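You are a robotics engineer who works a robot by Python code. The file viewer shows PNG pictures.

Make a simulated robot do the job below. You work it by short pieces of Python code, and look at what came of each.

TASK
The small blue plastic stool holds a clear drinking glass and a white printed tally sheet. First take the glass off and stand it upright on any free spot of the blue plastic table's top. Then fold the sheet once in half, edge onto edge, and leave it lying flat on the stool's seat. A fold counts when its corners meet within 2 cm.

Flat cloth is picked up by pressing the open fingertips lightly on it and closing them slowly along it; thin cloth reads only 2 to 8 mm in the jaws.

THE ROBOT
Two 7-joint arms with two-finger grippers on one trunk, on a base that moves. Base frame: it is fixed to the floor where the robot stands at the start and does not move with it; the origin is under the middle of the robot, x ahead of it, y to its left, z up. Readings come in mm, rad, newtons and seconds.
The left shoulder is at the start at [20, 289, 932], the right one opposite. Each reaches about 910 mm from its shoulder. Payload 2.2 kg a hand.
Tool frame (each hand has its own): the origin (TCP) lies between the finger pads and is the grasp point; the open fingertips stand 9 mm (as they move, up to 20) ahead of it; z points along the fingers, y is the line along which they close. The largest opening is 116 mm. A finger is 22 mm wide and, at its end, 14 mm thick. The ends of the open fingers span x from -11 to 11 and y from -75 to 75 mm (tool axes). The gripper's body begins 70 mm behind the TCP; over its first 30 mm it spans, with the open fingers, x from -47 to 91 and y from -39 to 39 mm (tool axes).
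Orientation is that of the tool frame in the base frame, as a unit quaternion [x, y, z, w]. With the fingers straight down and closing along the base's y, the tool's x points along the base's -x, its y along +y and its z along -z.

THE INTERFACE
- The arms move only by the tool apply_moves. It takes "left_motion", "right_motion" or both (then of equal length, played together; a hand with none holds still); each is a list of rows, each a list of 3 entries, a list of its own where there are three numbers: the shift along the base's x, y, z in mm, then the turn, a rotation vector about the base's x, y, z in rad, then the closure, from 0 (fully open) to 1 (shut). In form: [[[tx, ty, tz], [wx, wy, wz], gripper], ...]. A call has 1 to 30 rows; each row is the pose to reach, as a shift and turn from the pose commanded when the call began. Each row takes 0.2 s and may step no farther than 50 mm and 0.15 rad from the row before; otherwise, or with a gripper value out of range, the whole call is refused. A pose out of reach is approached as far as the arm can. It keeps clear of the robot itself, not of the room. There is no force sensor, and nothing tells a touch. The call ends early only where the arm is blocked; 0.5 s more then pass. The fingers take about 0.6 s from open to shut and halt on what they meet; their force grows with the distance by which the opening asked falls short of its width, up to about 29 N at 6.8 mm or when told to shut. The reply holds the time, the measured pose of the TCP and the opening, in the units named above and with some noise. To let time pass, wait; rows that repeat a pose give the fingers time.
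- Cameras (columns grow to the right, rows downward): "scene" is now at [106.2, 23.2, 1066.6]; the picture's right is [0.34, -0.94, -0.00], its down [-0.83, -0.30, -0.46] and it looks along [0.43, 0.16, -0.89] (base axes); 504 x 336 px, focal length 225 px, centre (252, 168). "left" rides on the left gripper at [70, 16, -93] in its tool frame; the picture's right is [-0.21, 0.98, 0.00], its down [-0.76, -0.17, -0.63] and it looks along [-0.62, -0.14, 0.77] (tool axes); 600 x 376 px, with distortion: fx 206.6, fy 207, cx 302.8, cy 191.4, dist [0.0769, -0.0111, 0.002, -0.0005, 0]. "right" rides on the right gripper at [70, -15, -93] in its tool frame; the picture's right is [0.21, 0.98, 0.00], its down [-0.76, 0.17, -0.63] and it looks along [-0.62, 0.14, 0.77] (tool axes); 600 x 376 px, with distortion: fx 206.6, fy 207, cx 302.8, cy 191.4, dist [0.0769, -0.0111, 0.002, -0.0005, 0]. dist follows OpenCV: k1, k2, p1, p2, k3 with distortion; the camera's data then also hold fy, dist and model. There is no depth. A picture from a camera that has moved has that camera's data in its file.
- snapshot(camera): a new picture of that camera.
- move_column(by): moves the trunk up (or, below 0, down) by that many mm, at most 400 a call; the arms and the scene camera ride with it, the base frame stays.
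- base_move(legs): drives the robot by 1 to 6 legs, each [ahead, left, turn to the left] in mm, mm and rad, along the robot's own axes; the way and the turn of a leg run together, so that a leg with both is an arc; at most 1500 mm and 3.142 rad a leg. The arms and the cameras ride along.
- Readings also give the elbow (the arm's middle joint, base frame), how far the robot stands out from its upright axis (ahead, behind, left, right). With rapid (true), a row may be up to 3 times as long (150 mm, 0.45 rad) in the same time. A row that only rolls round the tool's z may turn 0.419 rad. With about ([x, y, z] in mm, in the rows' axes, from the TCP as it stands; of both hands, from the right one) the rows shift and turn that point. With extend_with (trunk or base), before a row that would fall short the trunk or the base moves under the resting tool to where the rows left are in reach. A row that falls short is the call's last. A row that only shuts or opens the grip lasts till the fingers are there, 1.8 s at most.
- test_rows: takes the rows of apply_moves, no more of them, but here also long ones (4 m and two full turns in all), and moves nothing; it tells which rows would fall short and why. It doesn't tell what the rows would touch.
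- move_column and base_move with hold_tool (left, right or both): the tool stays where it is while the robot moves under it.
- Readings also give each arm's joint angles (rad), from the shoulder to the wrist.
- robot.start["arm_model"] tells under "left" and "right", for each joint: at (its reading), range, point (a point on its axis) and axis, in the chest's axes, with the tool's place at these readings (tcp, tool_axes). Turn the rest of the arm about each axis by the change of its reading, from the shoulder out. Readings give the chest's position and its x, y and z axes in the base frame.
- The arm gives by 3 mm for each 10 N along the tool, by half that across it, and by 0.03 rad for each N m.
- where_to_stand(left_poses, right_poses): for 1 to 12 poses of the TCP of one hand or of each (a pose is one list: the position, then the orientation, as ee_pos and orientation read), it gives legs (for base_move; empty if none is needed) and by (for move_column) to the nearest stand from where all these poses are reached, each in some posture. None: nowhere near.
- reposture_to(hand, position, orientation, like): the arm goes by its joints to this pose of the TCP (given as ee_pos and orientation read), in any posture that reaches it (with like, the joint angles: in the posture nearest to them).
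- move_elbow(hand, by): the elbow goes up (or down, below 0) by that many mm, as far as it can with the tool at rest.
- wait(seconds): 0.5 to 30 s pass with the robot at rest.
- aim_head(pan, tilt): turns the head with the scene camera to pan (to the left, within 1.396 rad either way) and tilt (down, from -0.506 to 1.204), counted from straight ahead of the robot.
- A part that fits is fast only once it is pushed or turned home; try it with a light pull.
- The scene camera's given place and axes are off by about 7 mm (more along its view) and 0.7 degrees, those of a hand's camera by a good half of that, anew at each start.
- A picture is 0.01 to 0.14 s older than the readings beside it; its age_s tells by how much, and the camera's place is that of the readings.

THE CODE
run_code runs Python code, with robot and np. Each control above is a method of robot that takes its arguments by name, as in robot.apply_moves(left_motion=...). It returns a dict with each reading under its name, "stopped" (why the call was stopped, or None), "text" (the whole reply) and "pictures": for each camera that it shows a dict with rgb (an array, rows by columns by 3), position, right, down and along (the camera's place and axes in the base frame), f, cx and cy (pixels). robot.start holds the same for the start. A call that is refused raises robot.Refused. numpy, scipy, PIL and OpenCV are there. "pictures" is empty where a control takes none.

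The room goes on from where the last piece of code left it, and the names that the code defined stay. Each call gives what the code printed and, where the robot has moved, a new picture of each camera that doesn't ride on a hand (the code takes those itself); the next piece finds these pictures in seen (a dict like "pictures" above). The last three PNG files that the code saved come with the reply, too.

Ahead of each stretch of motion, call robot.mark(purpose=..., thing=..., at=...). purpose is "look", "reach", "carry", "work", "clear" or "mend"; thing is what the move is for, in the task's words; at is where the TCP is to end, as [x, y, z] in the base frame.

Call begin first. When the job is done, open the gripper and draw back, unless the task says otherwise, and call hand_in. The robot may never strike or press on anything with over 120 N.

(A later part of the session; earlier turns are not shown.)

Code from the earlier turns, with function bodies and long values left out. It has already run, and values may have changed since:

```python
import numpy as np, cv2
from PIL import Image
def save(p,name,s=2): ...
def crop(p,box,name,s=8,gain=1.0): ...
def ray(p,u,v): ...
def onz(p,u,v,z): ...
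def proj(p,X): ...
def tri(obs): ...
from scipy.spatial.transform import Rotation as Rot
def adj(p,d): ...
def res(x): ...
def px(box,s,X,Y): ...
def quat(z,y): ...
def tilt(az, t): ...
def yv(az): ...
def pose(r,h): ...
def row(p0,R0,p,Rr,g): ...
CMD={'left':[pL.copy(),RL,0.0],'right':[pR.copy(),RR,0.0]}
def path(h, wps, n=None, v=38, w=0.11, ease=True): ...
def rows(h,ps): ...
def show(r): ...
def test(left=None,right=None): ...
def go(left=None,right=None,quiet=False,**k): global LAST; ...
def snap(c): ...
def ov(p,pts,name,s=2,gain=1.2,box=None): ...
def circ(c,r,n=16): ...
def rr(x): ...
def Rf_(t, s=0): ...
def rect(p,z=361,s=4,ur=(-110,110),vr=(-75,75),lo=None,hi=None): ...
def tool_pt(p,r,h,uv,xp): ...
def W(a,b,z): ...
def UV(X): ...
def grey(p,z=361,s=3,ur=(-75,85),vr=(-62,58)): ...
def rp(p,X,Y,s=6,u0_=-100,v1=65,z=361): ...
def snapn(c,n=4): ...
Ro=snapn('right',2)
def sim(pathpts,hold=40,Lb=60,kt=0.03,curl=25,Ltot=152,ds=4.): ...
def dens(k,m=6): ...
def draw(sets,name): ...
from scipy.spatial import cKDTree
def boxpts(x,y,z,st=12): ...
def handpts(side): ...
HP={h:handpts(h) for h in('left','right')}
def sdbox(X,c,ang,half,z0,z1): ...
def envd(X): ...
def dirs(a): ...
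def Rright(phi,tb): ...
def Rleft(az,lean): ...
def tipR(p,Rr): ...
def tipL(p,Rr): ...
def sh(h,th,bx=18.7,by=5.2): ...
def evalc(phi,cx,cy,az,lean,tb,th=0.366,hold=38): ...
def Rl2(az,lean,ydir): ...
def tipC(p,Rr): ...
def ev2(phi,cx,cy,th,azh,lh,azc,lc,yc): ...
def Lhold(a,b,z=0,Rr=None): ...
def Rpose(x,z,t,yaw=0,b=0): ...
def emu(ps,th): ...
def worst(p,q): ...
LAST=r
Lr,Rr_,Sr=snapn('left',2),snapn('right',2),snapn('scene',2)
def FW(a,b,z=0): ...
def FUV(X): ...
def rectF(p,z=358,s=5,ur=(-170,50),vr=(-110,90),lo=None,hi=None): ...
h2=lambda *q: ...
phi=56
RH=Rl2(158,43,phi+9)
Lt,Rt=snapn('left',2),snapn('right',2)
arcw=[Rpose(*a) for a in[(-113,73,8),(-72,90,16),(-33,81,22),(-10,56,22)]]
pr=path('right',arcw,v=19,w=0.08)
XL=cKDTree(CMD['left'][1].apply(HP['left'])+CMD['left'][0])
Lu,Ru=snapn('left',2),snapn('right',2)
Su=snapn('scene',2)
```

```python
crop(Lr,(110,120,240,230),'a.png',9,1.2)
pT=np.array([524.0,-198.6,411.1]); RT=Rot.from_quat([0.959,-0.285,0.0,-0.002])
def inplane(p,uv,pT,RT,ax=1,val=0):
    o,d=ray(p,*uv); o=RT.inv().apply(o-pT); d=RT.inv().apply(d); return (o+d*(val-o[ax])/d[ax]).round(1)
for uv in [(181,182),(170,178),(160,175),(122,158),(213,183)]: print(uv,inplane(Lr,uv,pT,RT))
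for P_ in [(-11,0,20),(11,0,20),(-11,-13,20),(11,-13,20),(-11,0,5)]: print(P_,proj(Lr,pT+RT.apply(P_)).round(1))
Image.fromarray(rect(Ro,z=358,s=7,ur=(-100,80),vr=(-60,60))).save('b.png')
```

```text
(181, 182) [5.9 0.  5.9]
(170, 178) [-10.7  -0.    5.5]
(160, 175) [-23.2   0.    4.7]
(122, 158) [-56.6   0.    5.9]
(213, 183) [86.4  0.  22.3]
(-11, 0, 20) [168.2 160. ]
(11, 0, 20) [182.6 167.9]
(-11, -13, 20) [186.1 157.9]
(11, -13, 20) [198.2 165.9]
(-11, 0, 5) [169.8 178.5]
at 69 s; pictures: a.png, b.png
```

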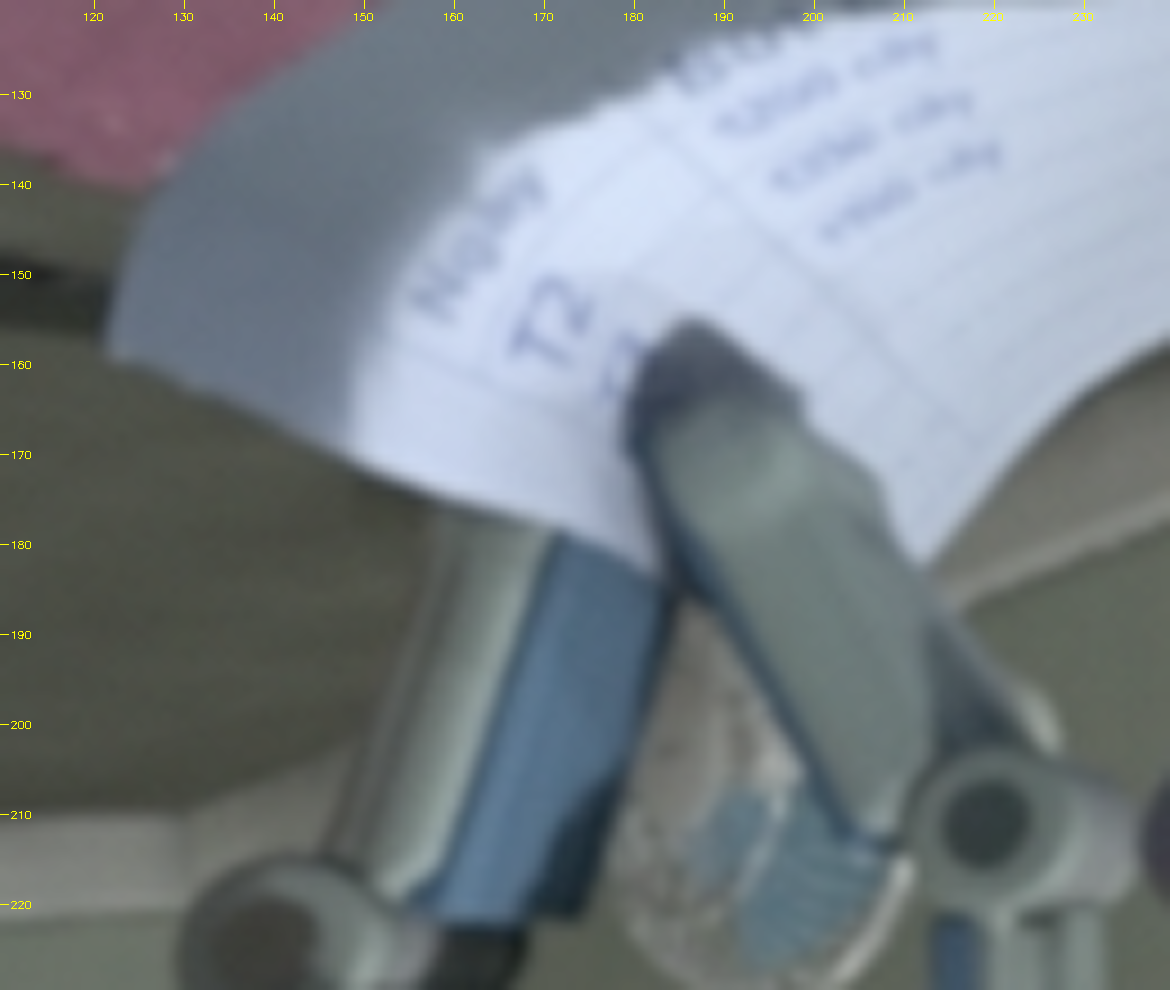

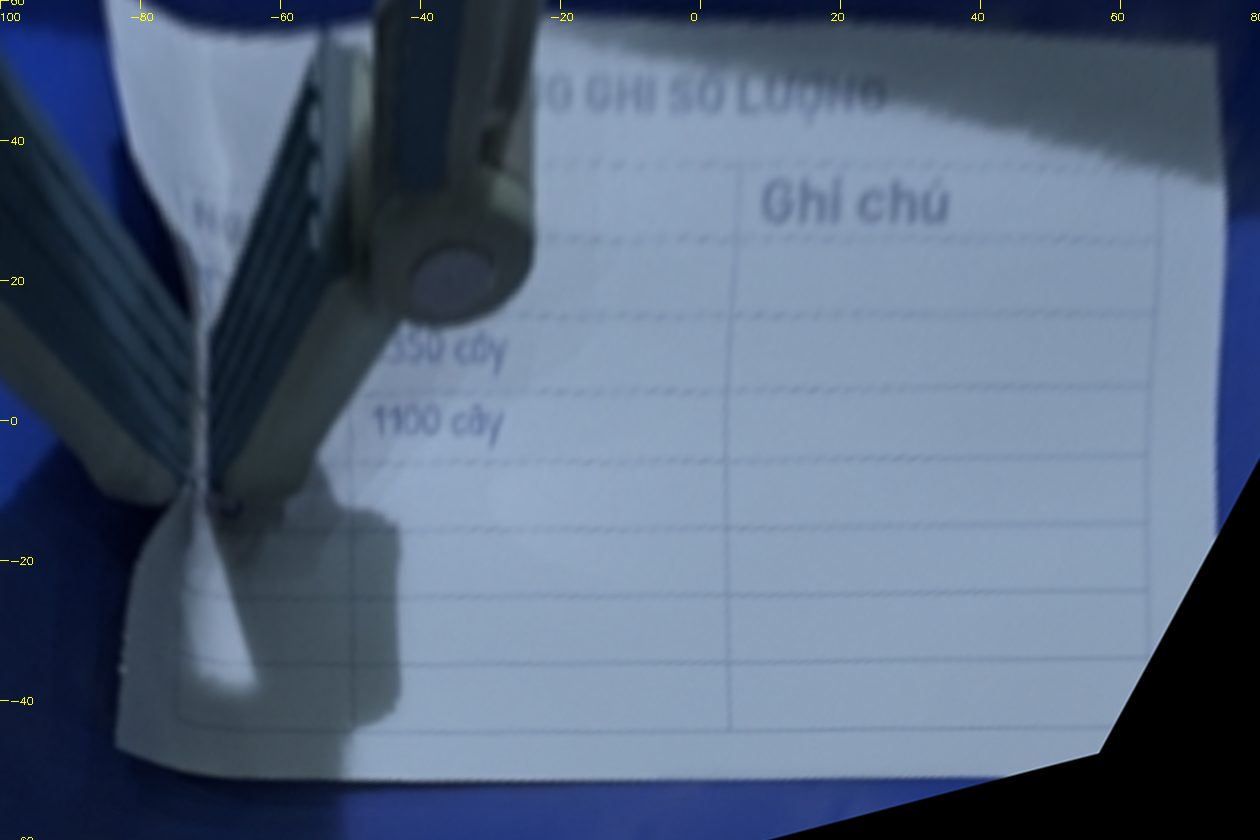

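```python
pr=path('right',[Rpose(-8,38,25),Rpose(-13,17,26)],v=14)
print(len(pr),test(right=pr+[Rpose(-15.5,0,26)]))
robot.mark(purpose='work',thing='white printed tally sheet',at=Rpose(-15.5,2,26)[0].round().tolist())
r=go(right=pr)
Lv,Rv,Sv=snapn('left',2),snapn('right',2),snapn('scene',2)
ov(Lv,[],'a.png',4,box=(150,100,450,330)); crop(Rv,(220,35,420,235),'b.png',6,1.3); crop(Sv,(340,155,400,215),'c.png',15,1.2)
```

```text
5 every row is in reach
t 74.4 stopped None
left [539.7, -89.2, 381.4] [0.197, 0.91, -0.063, 0.359] open 0.3 cmd [541.1 -88.7 378.9] J [1.332, -0.307, 0.771, 1.18, -2.62, -0.728, 1.838] elbow [340.9, 201.6, 753.9]
right [600.4, -91.4, 392.5] [0.932, -0.284, -0.064, 0.214] open 1.2 cmd [600.2 -90.4 393.4] J [1.381, -0.18, 0.417, 0.548, -0.749, -1.326, -1.869] elbow [405.0, -161.8, 759.4]
chest [23.5, 3.7, 867.2] [18.3, 4.2, 0.123] [-1.0, 489.0]
at 74 s; pictures: scene, a.png, b.png, c.png
```

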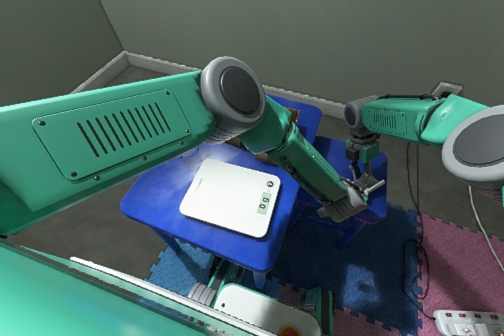

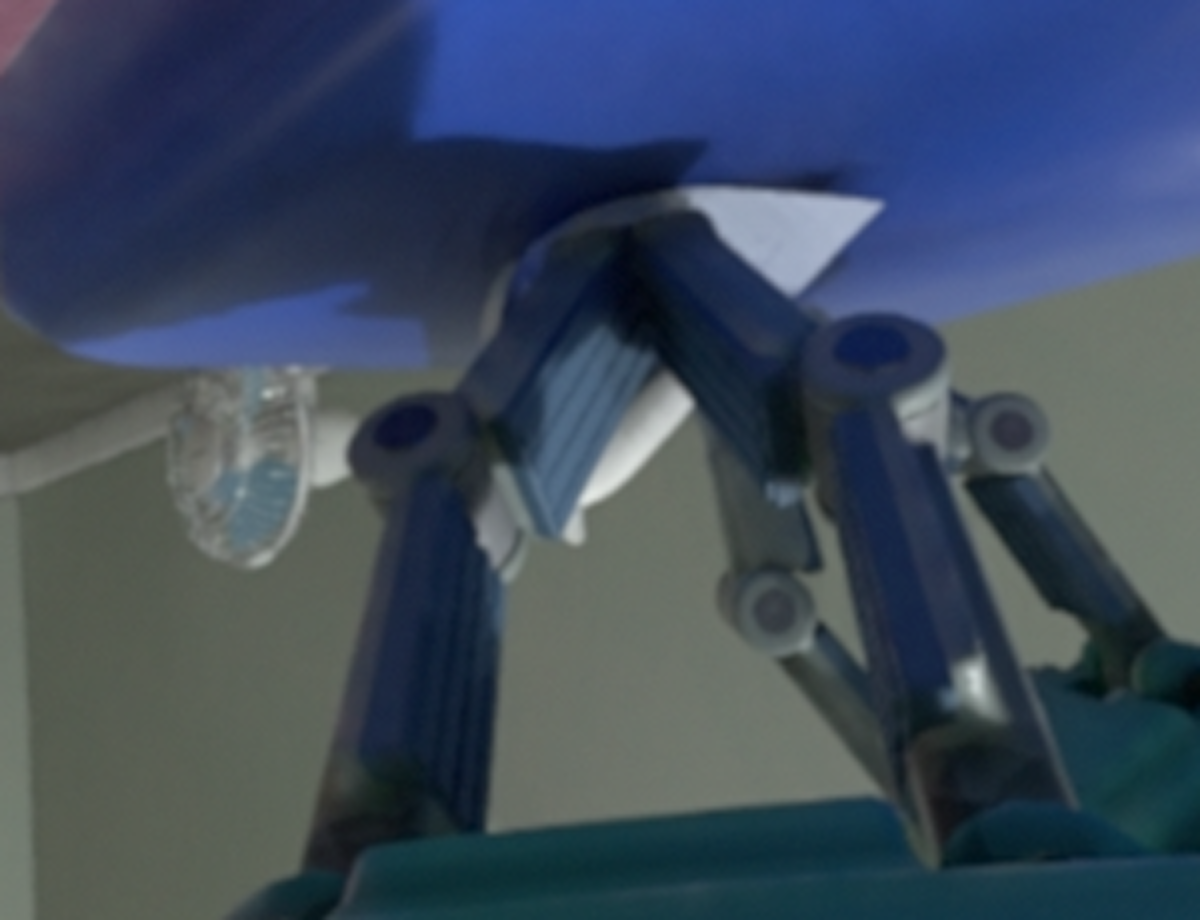

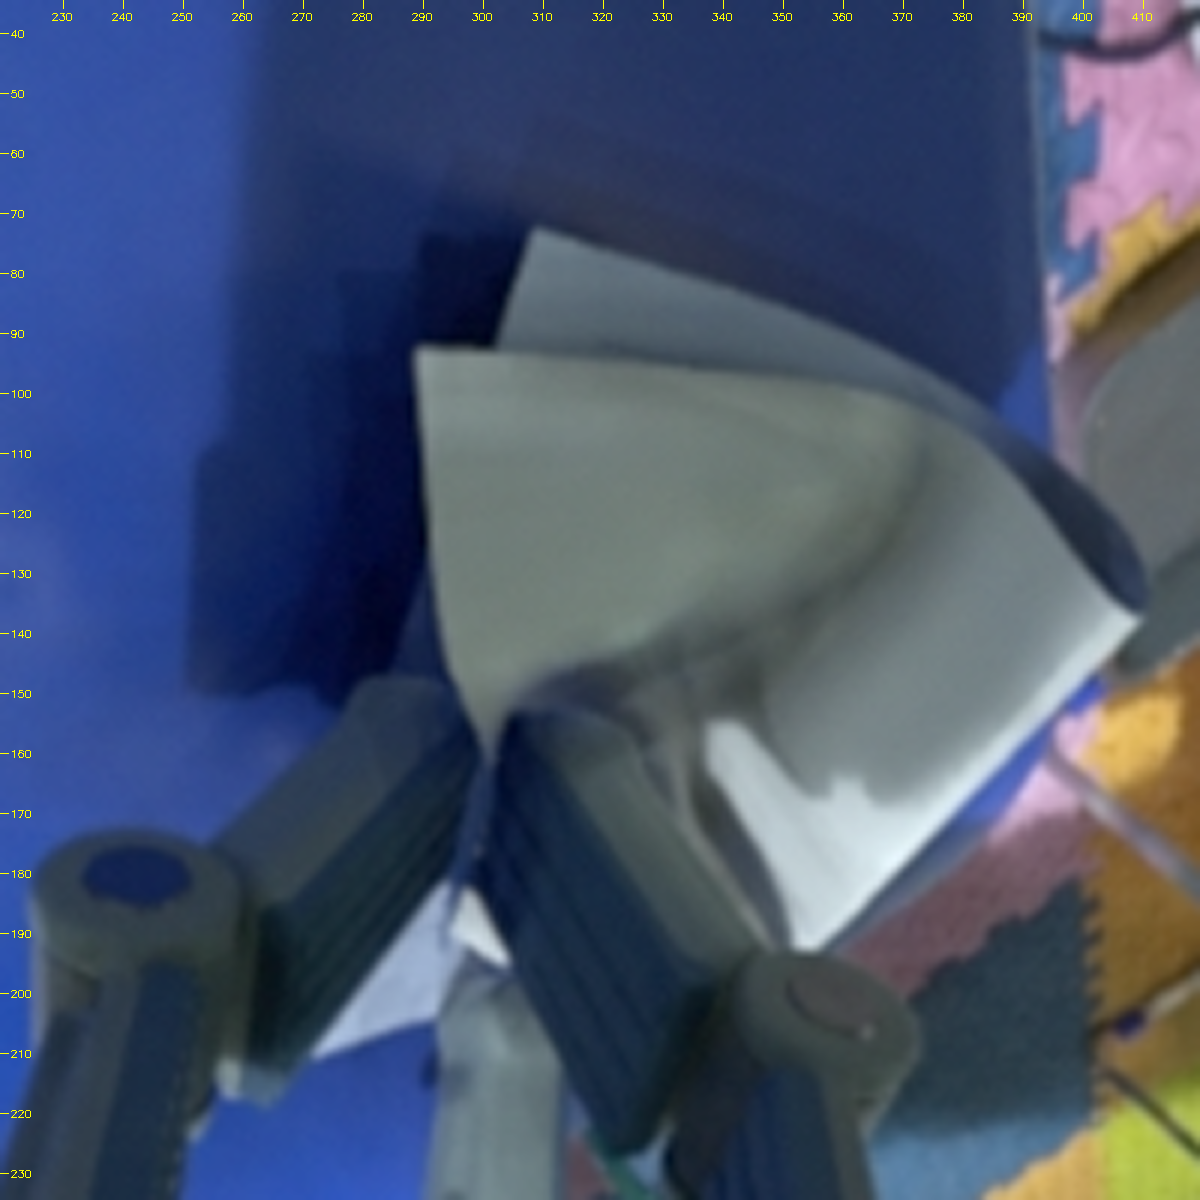

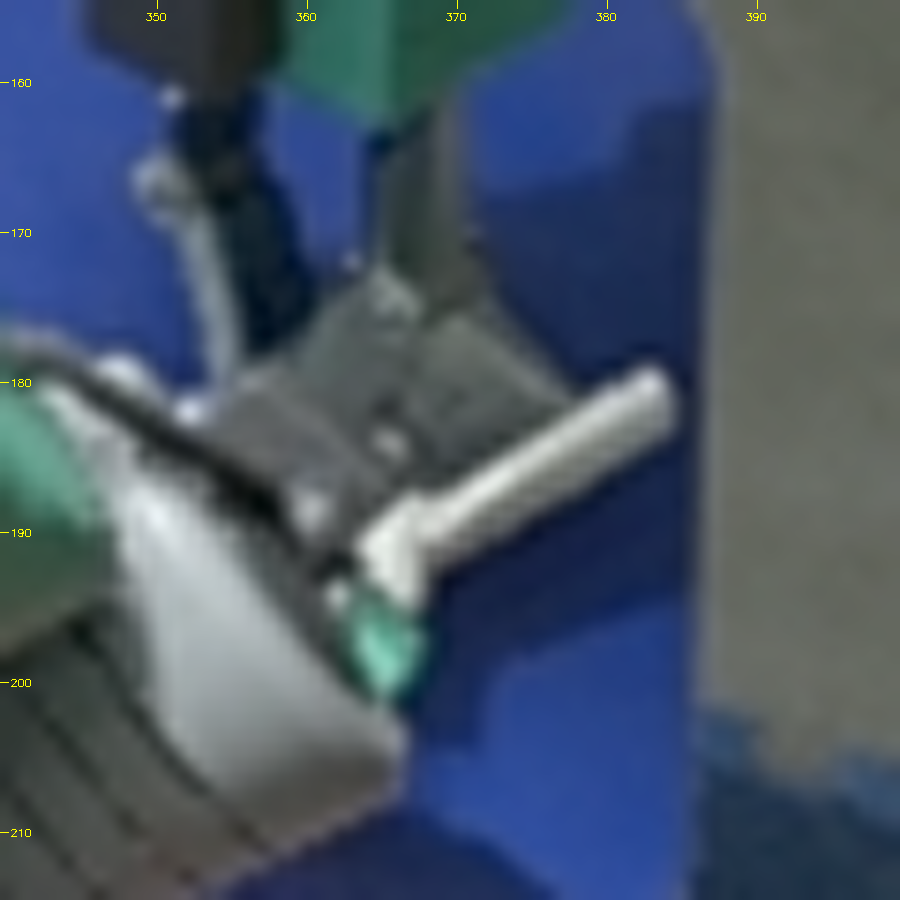

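```python
for z in(358,363,368,373,378): print(z,'bottom fr',FUV(onz(Rv,308.5,72,z)),'flap fr',FUV(onz(Rv,288.5,92,z)),'bottom fl',FUV(onz(Rv,269,211,z)))
X,e=tri([(Rv,410,138),(Sv,383.5,179)]); print('fold right',FUV(X),e)
for z in(362,366,370): print('L fl',FUV(onz(Lv,371,150,z)))
print('tip',FUV(np.array(LAST['right_ee_pos'])+Rot.from_quat(LAST['right_orientation']).apply([0,0,20.5])))
Rv2=snapn('right',2); Lv2=snapn('left',2)
crop(Rv2,(220,35,420,235),'b.png',6,1.5); ov(Lv2,[],'a.png',4,box=(150,100,450,330))
```

```text
358 bottom fr [-12.8 -48.4   0. ] flap fr [ -2.9 -37.6   0. ] bottom fl [-2.7 56.5  0. ]
363 bottom fr [ -9.9 -49.3   5. ] flap fr [ -0.5 -39.    5. ] bottom fl [-0.3 50.9  5. ]
368 bottom fr [ -7.1 -50.3  10. ] flap fr [  1.8 -40.4  10. ] bottom fl [ 2.1 45.3 10. ]
373 bottom fr [ -4.3 -51.2  15. ] flap fr [  4.2 -41.8  15. ] bottom fl [ 4.4 39.7 15. ]
378 bottom fr [ -1.5 -52.1  20. ] flap fr [  6.6 -43.2  20. ] bottom fl [ 6.8 34.1 20. ]
fold right [-51.  -37.6  51.8] [3.0, 3.0]
L fl [13.9 31.6  4. ]
L fl [ 8.4 44.8  8. ]
L fl [ 2.8 58.  12. ]
tip [-13.7  -0.8  16. ]
at 74 s; pictures: b.png, a.png
```

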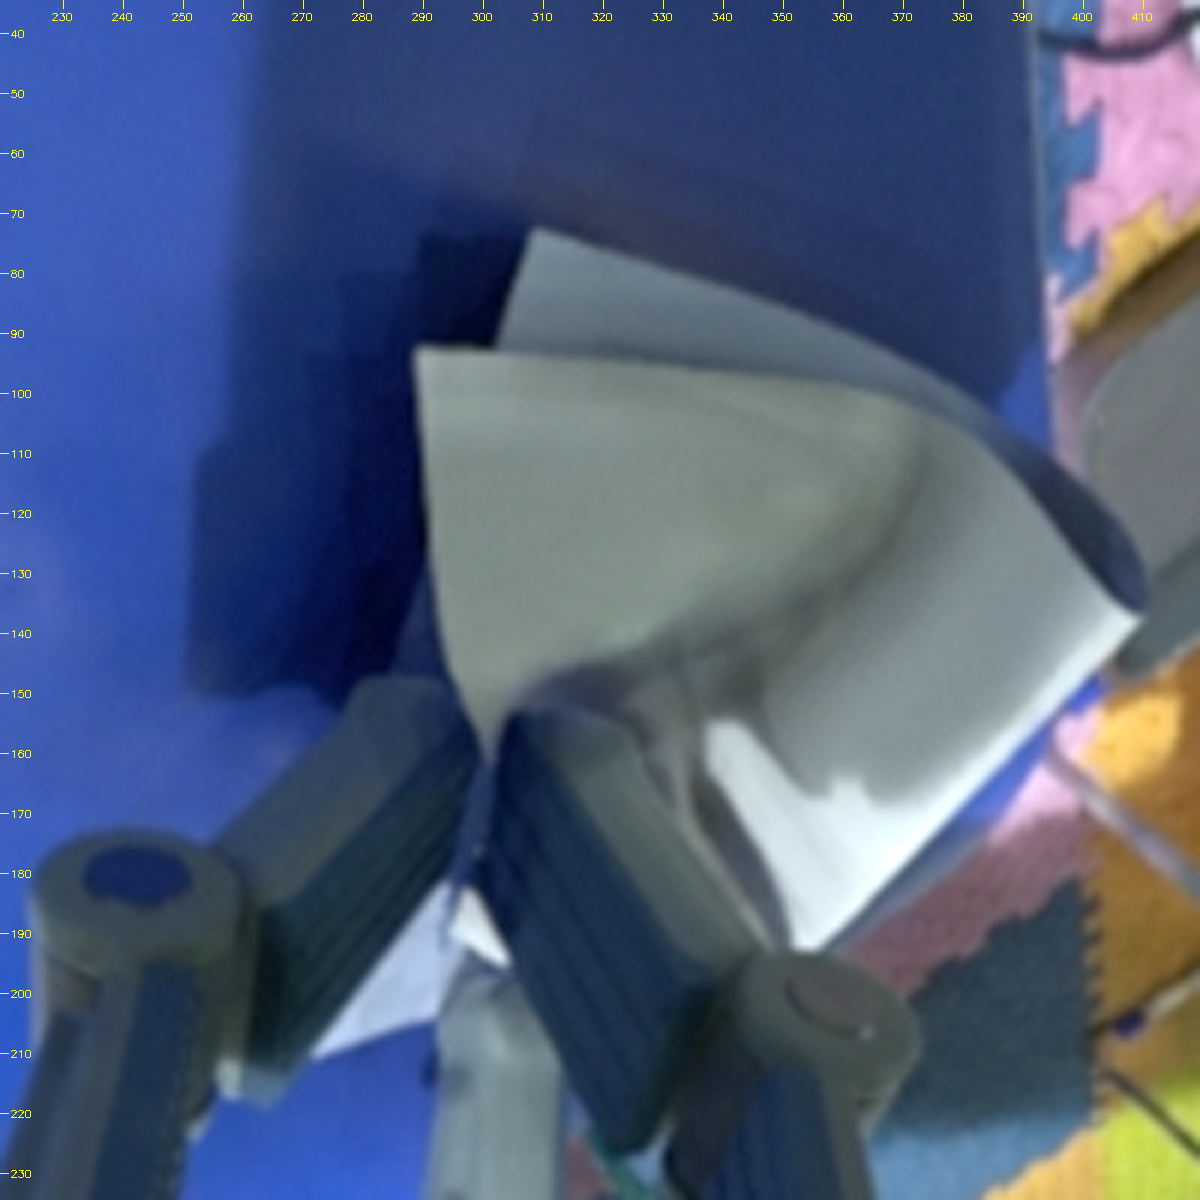

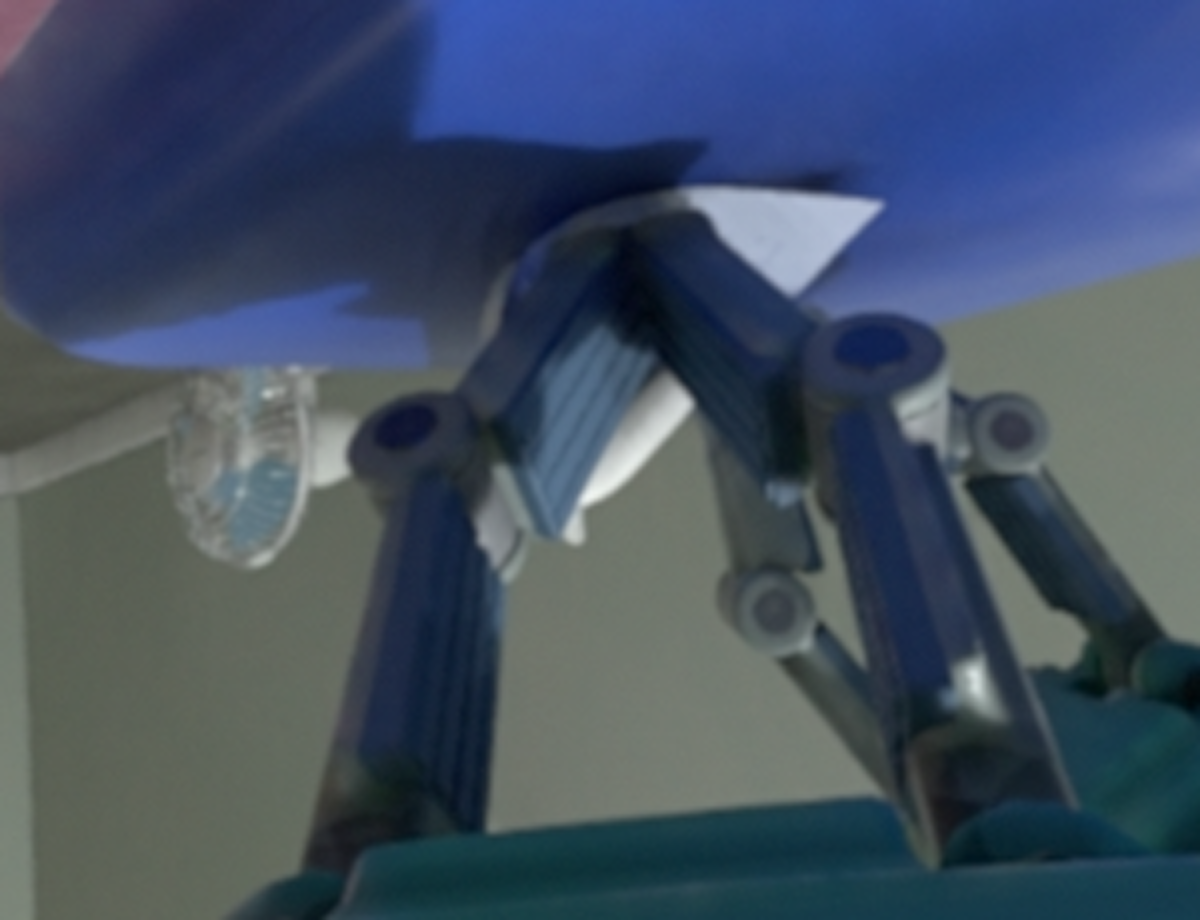

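```python
r=go(right=[Rpose(-14.5,11,26),Rpose(-15,6.5,26),Rpose(-15,3.5,26)])
print('tip',FUV(np.array(LAST['right_ee_pos'])+Rot.from_quat(LAST['right_orientation']).apply([0,0,20.5])))
Lw,Rw,Sw=snapn('left',2),snapn('right',2),snapn('scene',2)
ov(Lw,[],'a.png',4,box=(150,100,450,330)); crop(Rw,(220,35,440,245),'b.png',6,1.5); crop(Sw,(340,155,400,215),'c.png',15,1.2)
```

```text
t 75.2 stopped None
left [539.5, -89.3, 381.4] [0.196, 0.91, -0.062, 0.36] open 0.3 cmd [541.1 -88.7 378.9] J [1.332, -0.307, 0.771, 1.176, -2.618, -0.728, 1.836] elbow [340.9, 201.6, 753.9]
right [599.3, -92.7, 382.8] [0.932, -0.285, -0.065, 0.214] open 1.2 cmd [599.1 -92.  379.9] J [1.333, -0.188, 0.412, 0.48, -0.749, -1.34, -1.89] elbow [402.2, -157.8, 745.4]
chest [23.1, 3.8, 867.3] [18.3, 4.2, 0.123] [-1.0, 489.0]
tip [-15.4  -0.6   6.4]
at 75 s; pictures: scene, a.png, b.png, c.png
```

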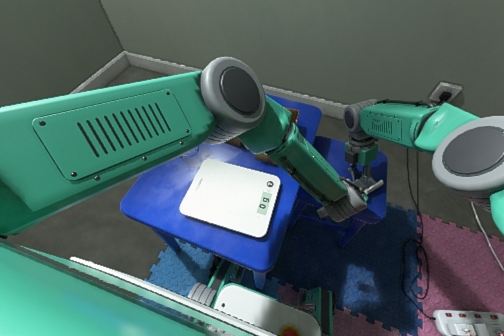

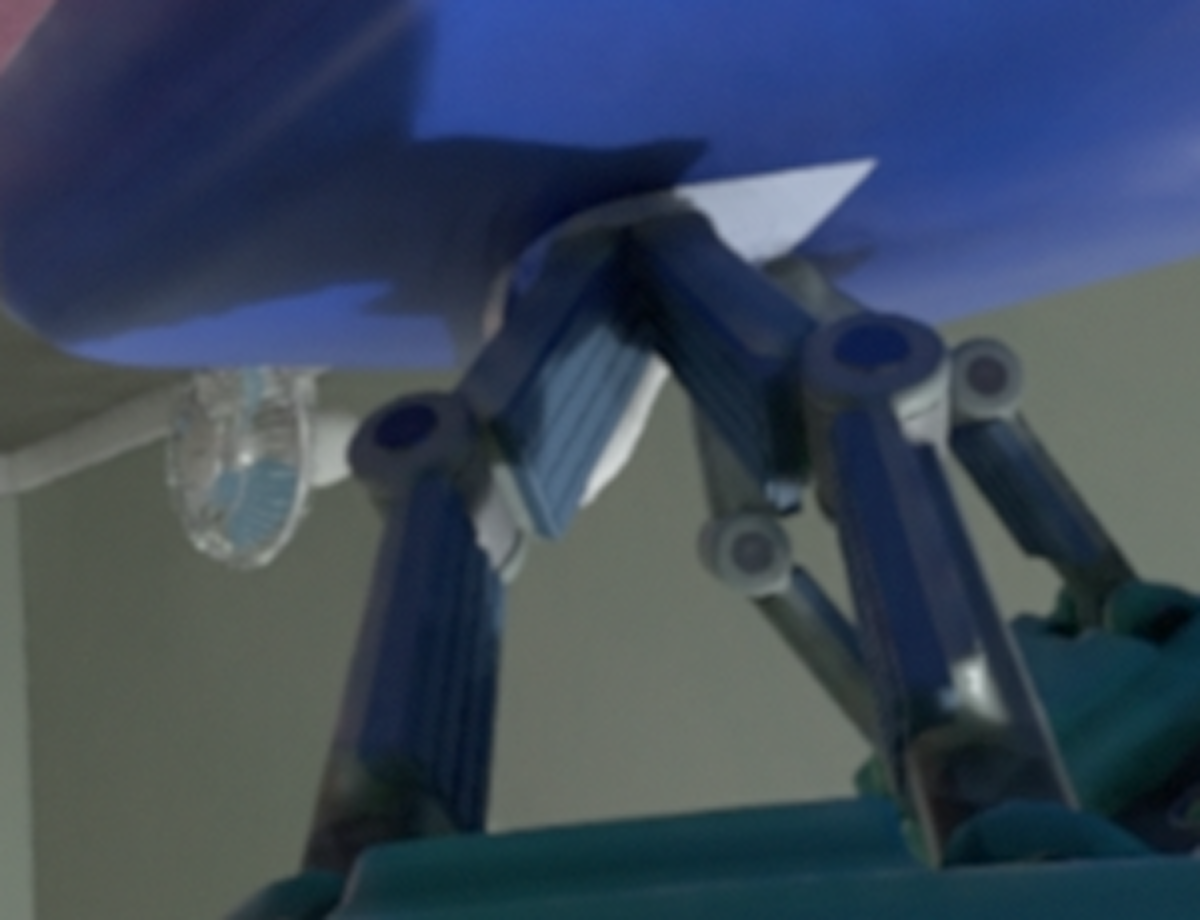

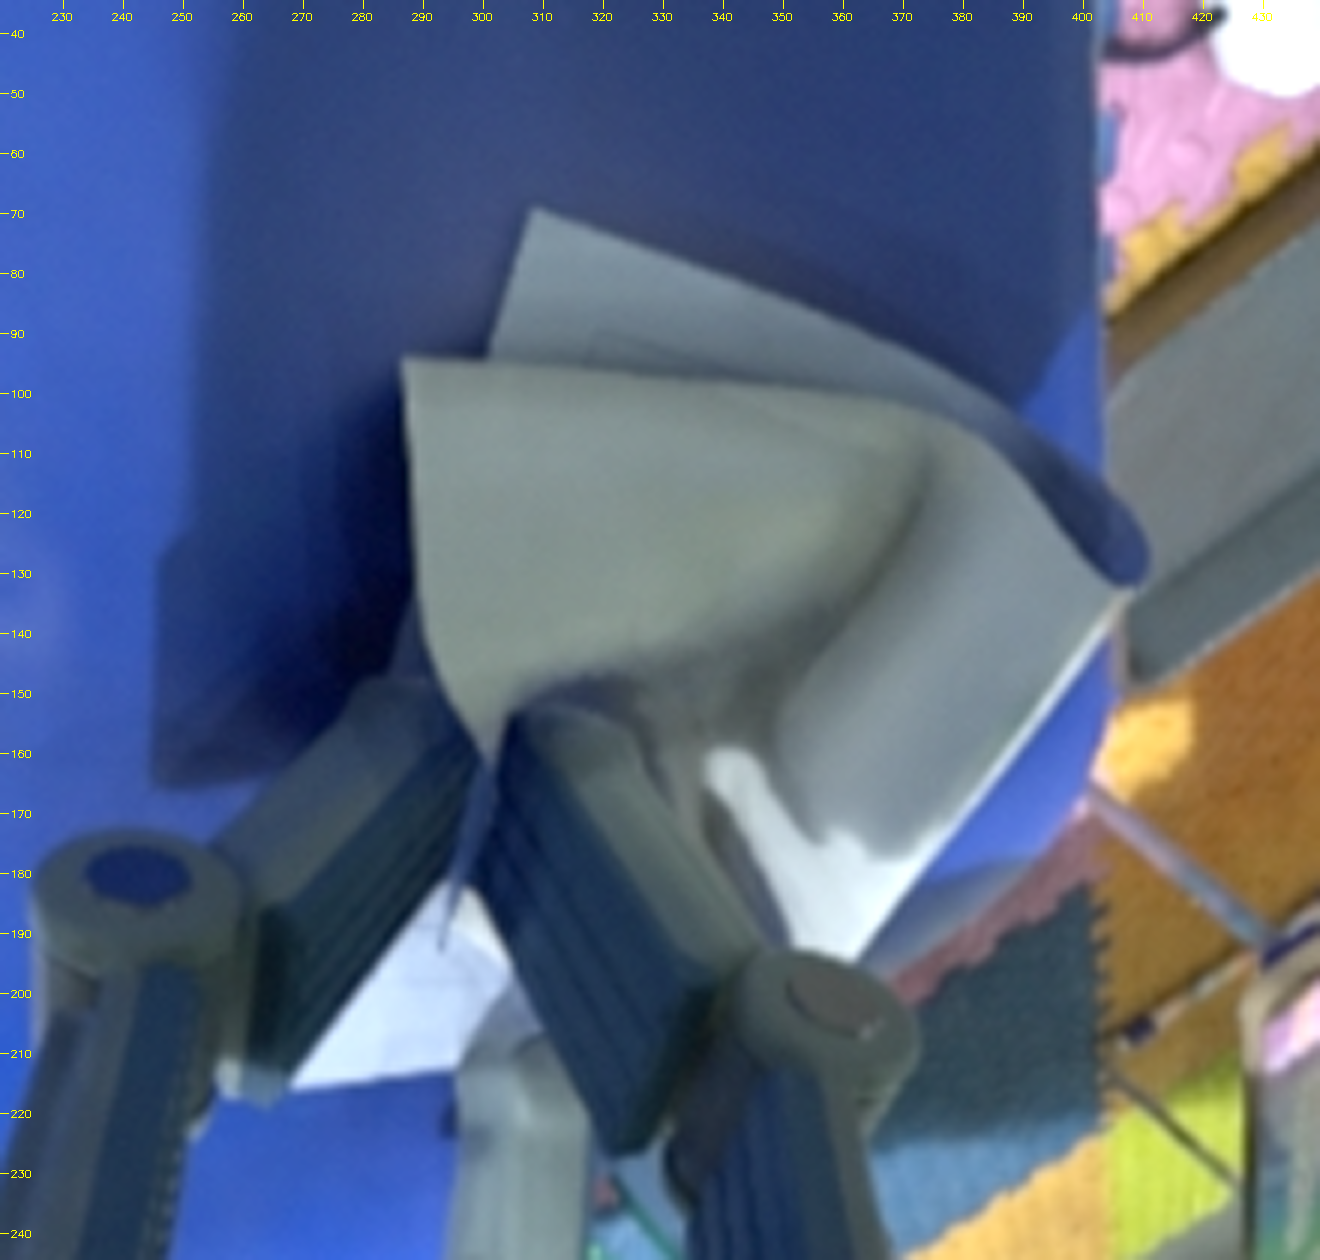

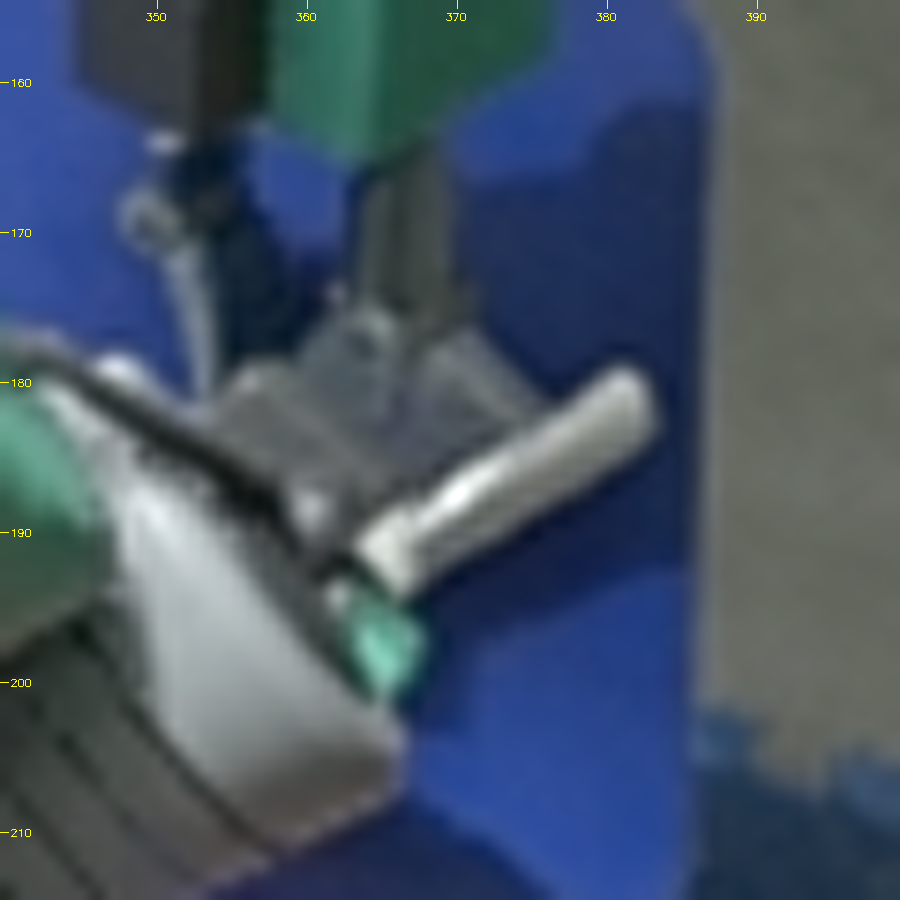

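```python
robot.mark(purpose='clear',thing='white printed tally sheet',at=Lhold(-50,84,25).round().tolist())
pl=[(Lhold(*a),RH,1) for a in[(-34,45,3.5),(-35,53,6),(-38,66,9),(-44,78,16),(-50,84,25)]]
print([worst(p,q)[0] for p,q,g in pl[-2:]],test(pl))
r=go(pl)
Lx,Rx,Sx=snapn('left',2),snapn('right',2),snapn('scene',2)
ov(Lx,[],'a.png',4,box=(150,60,450,290)); crop(Rx,(220,35,460,245),'b.png',5,1.5); crop(Sx,(335,155,400,220),'c.png',14,1.2)
```

```text
[40, 41] every row is in reach
t 77.1 stopped None
left [497.5, -80.6, 406.4] [0.196, 0.911, -0.062, 0.359] open 0.3 cmd [498.9 -79.6 405.4] J [1.407, -0.26, 0.801, 1.421, -2.665, -0.873, 1.923] elbow [355.8, 221.2, 779.1]
right [599.4, -92.6, 382.9] [0.932, -0.285, -0.066, 0.215] open 1.2 cmd [599.1 -92.  379.9] J [1.335, -0.188, 0.412, 0.482, -0.749, -1.34, -1.89] elbow [399.7, -155.5, 746.0]
chest [23.3, 3.8, 867.2] [18.3, 4.2, 0.123] [-1.0, 489.0]
at 77 s; pictures: scene, a.png, b.png, c.png
```

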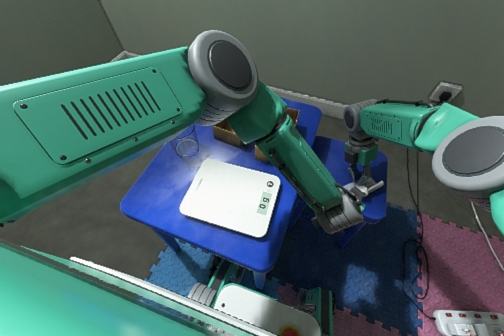

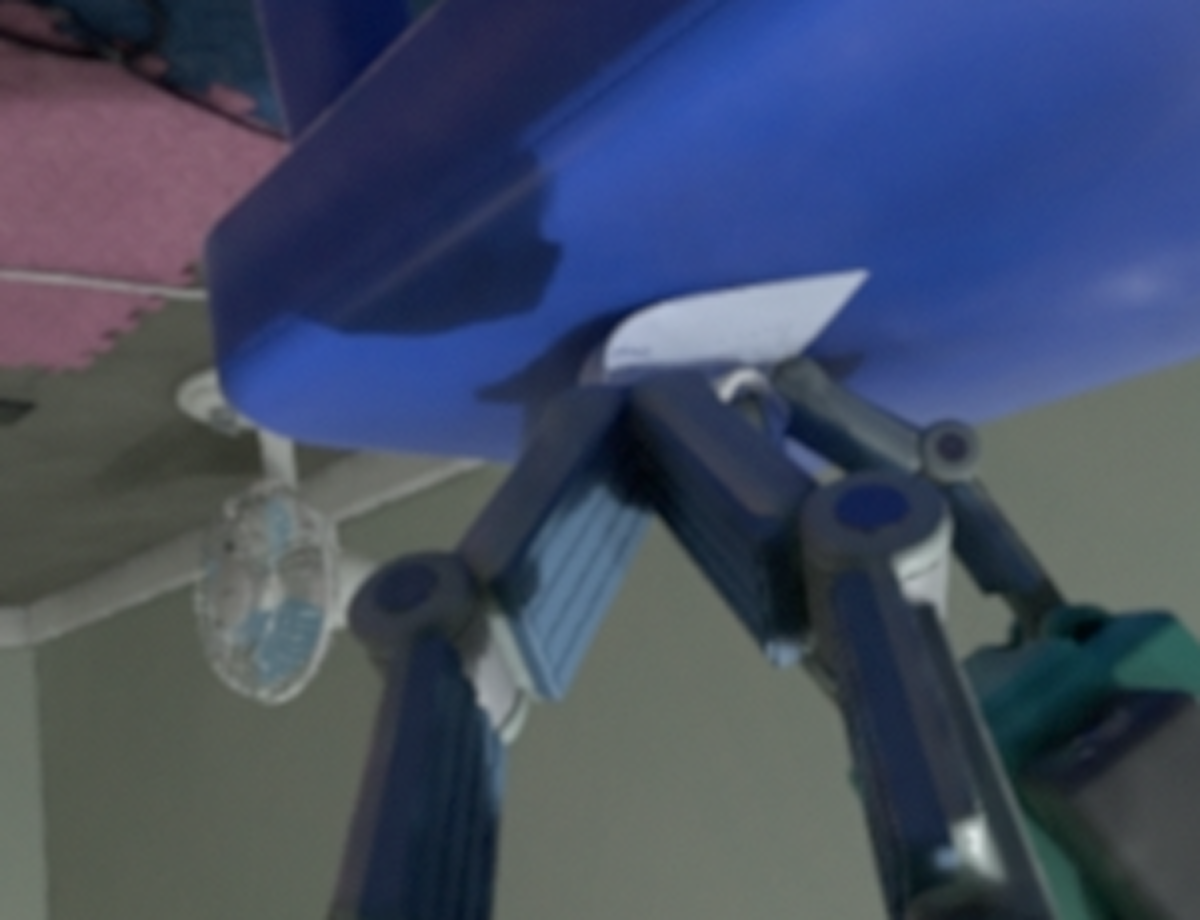

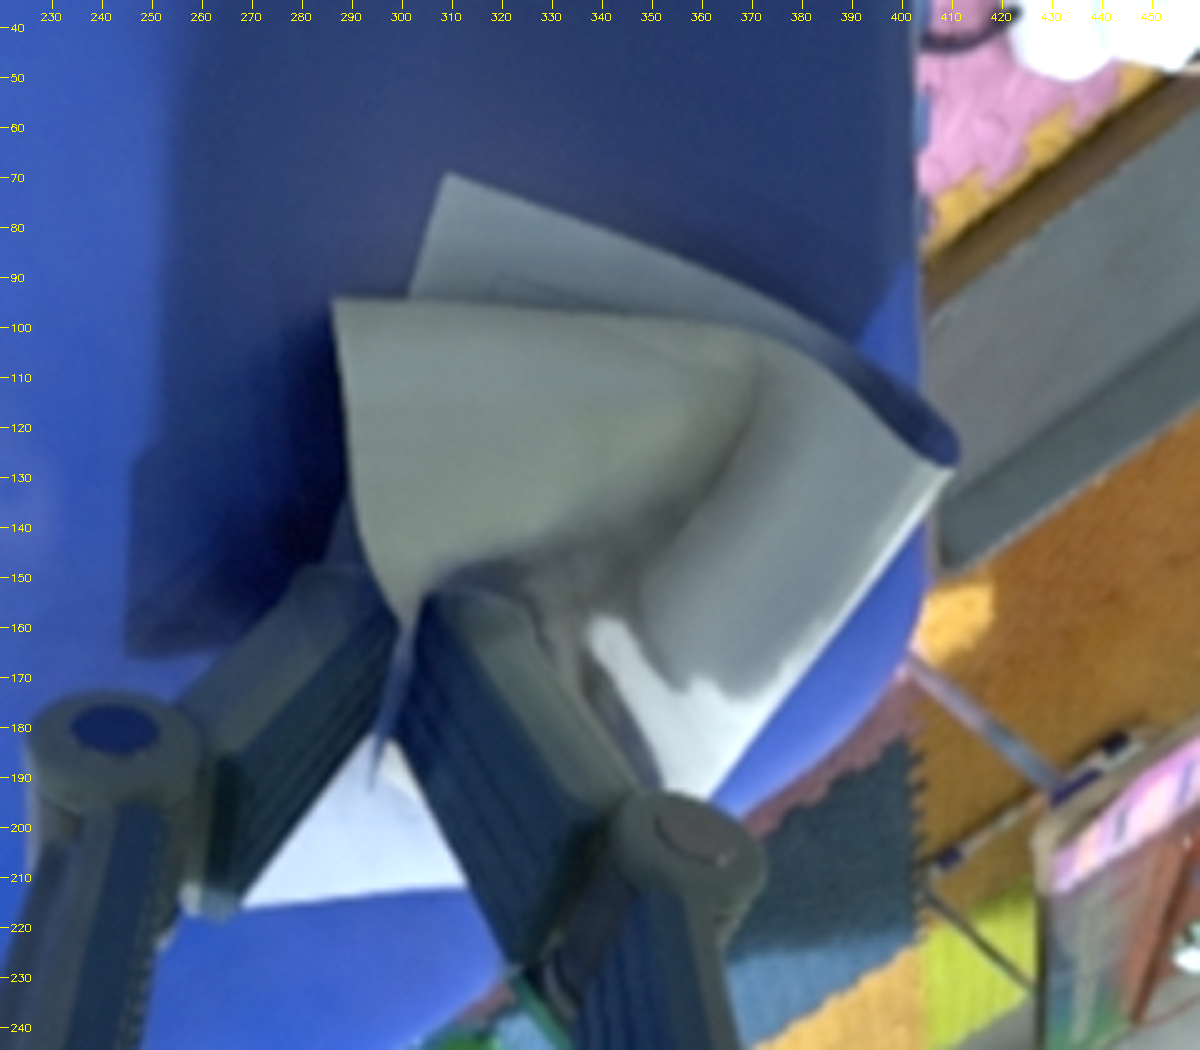

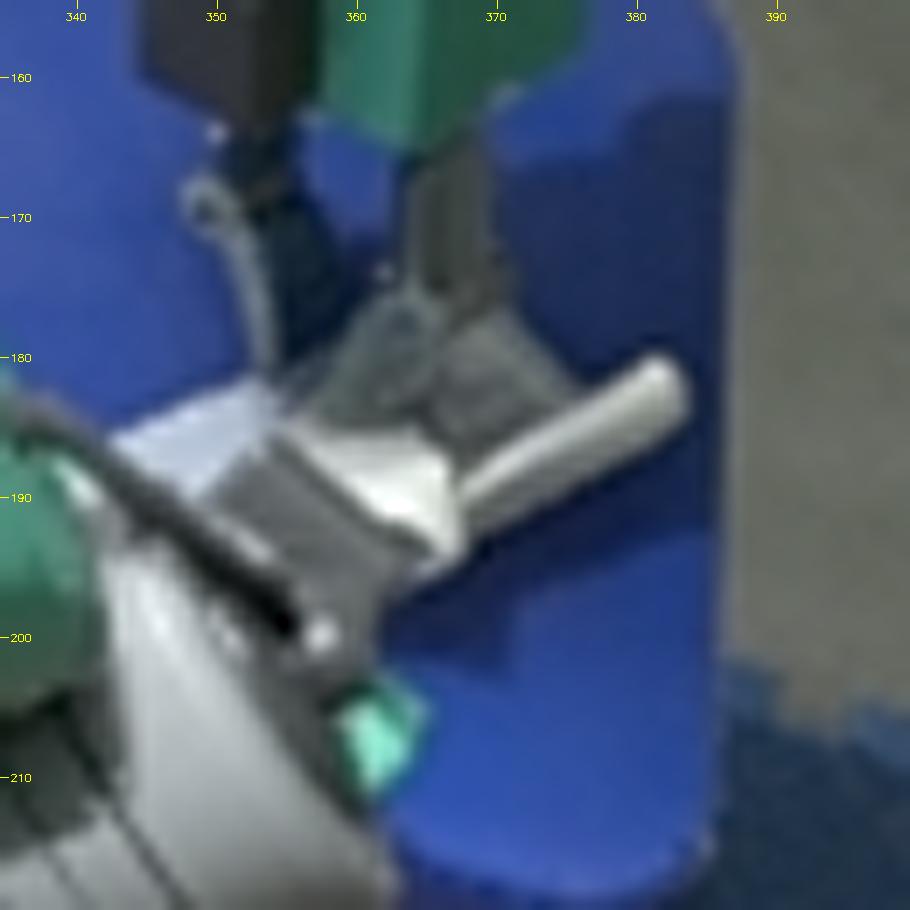

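```python
RC=Rl2(163,38,phi+17)
robot.mark(purpose='reach',thing='white printed tally sheet',at=Lhold(-70,40,3,RC).round().tolist())
pl=path('left',[(Lhold(-60,76,55,RH),RH,1),(Lhold(-68,52,72,RC),RC,1)],v=26)
print([worst(p,q)[0] for p,q,g in pl[-4:]],test(pl))
r=go(pl)
Ly,Ry,Sy=snapn('left',2),snapn('right',2),snapn('scene',2)
crop(Ly,(220,50,400,210),'a.png',7,1.2); crop(Ry,(220,35,460,245),'b.png',5,1.5); crop(Sy,(335,155,400,220),'c.png',14,1.2)
```

```text
[44, 54, 79, 94] every row is in reach
t 78.4 stopped None
left [517.8, -115.3, 453.3] [0.142, 0.935, -0.048, 0.322] open 0.3 cmd [ 517.2 -113.1  452.8] J [1.464, -0.33, 0.915, 1.312, -2.354, -0.894, 1.763] elbow [351.4, 194.8, 805.1]
right [599.5, -92.5, 382.9] [0.932, -0.285, -0.065, 0.215] open 1.2 cmd [599.1 -92.  379.9] J [1.323, -0.192, 0.412, 0.463, -0.749, -1.344, -1.895] elbow [398.9, -155.3, 745.2]
chest [23.2, 3.5, 868.2] [18.3, 4.2, 0.123] [-1.0, 489.0]
at 78 s; pictures: scene, a.png, b.png, c.png
```

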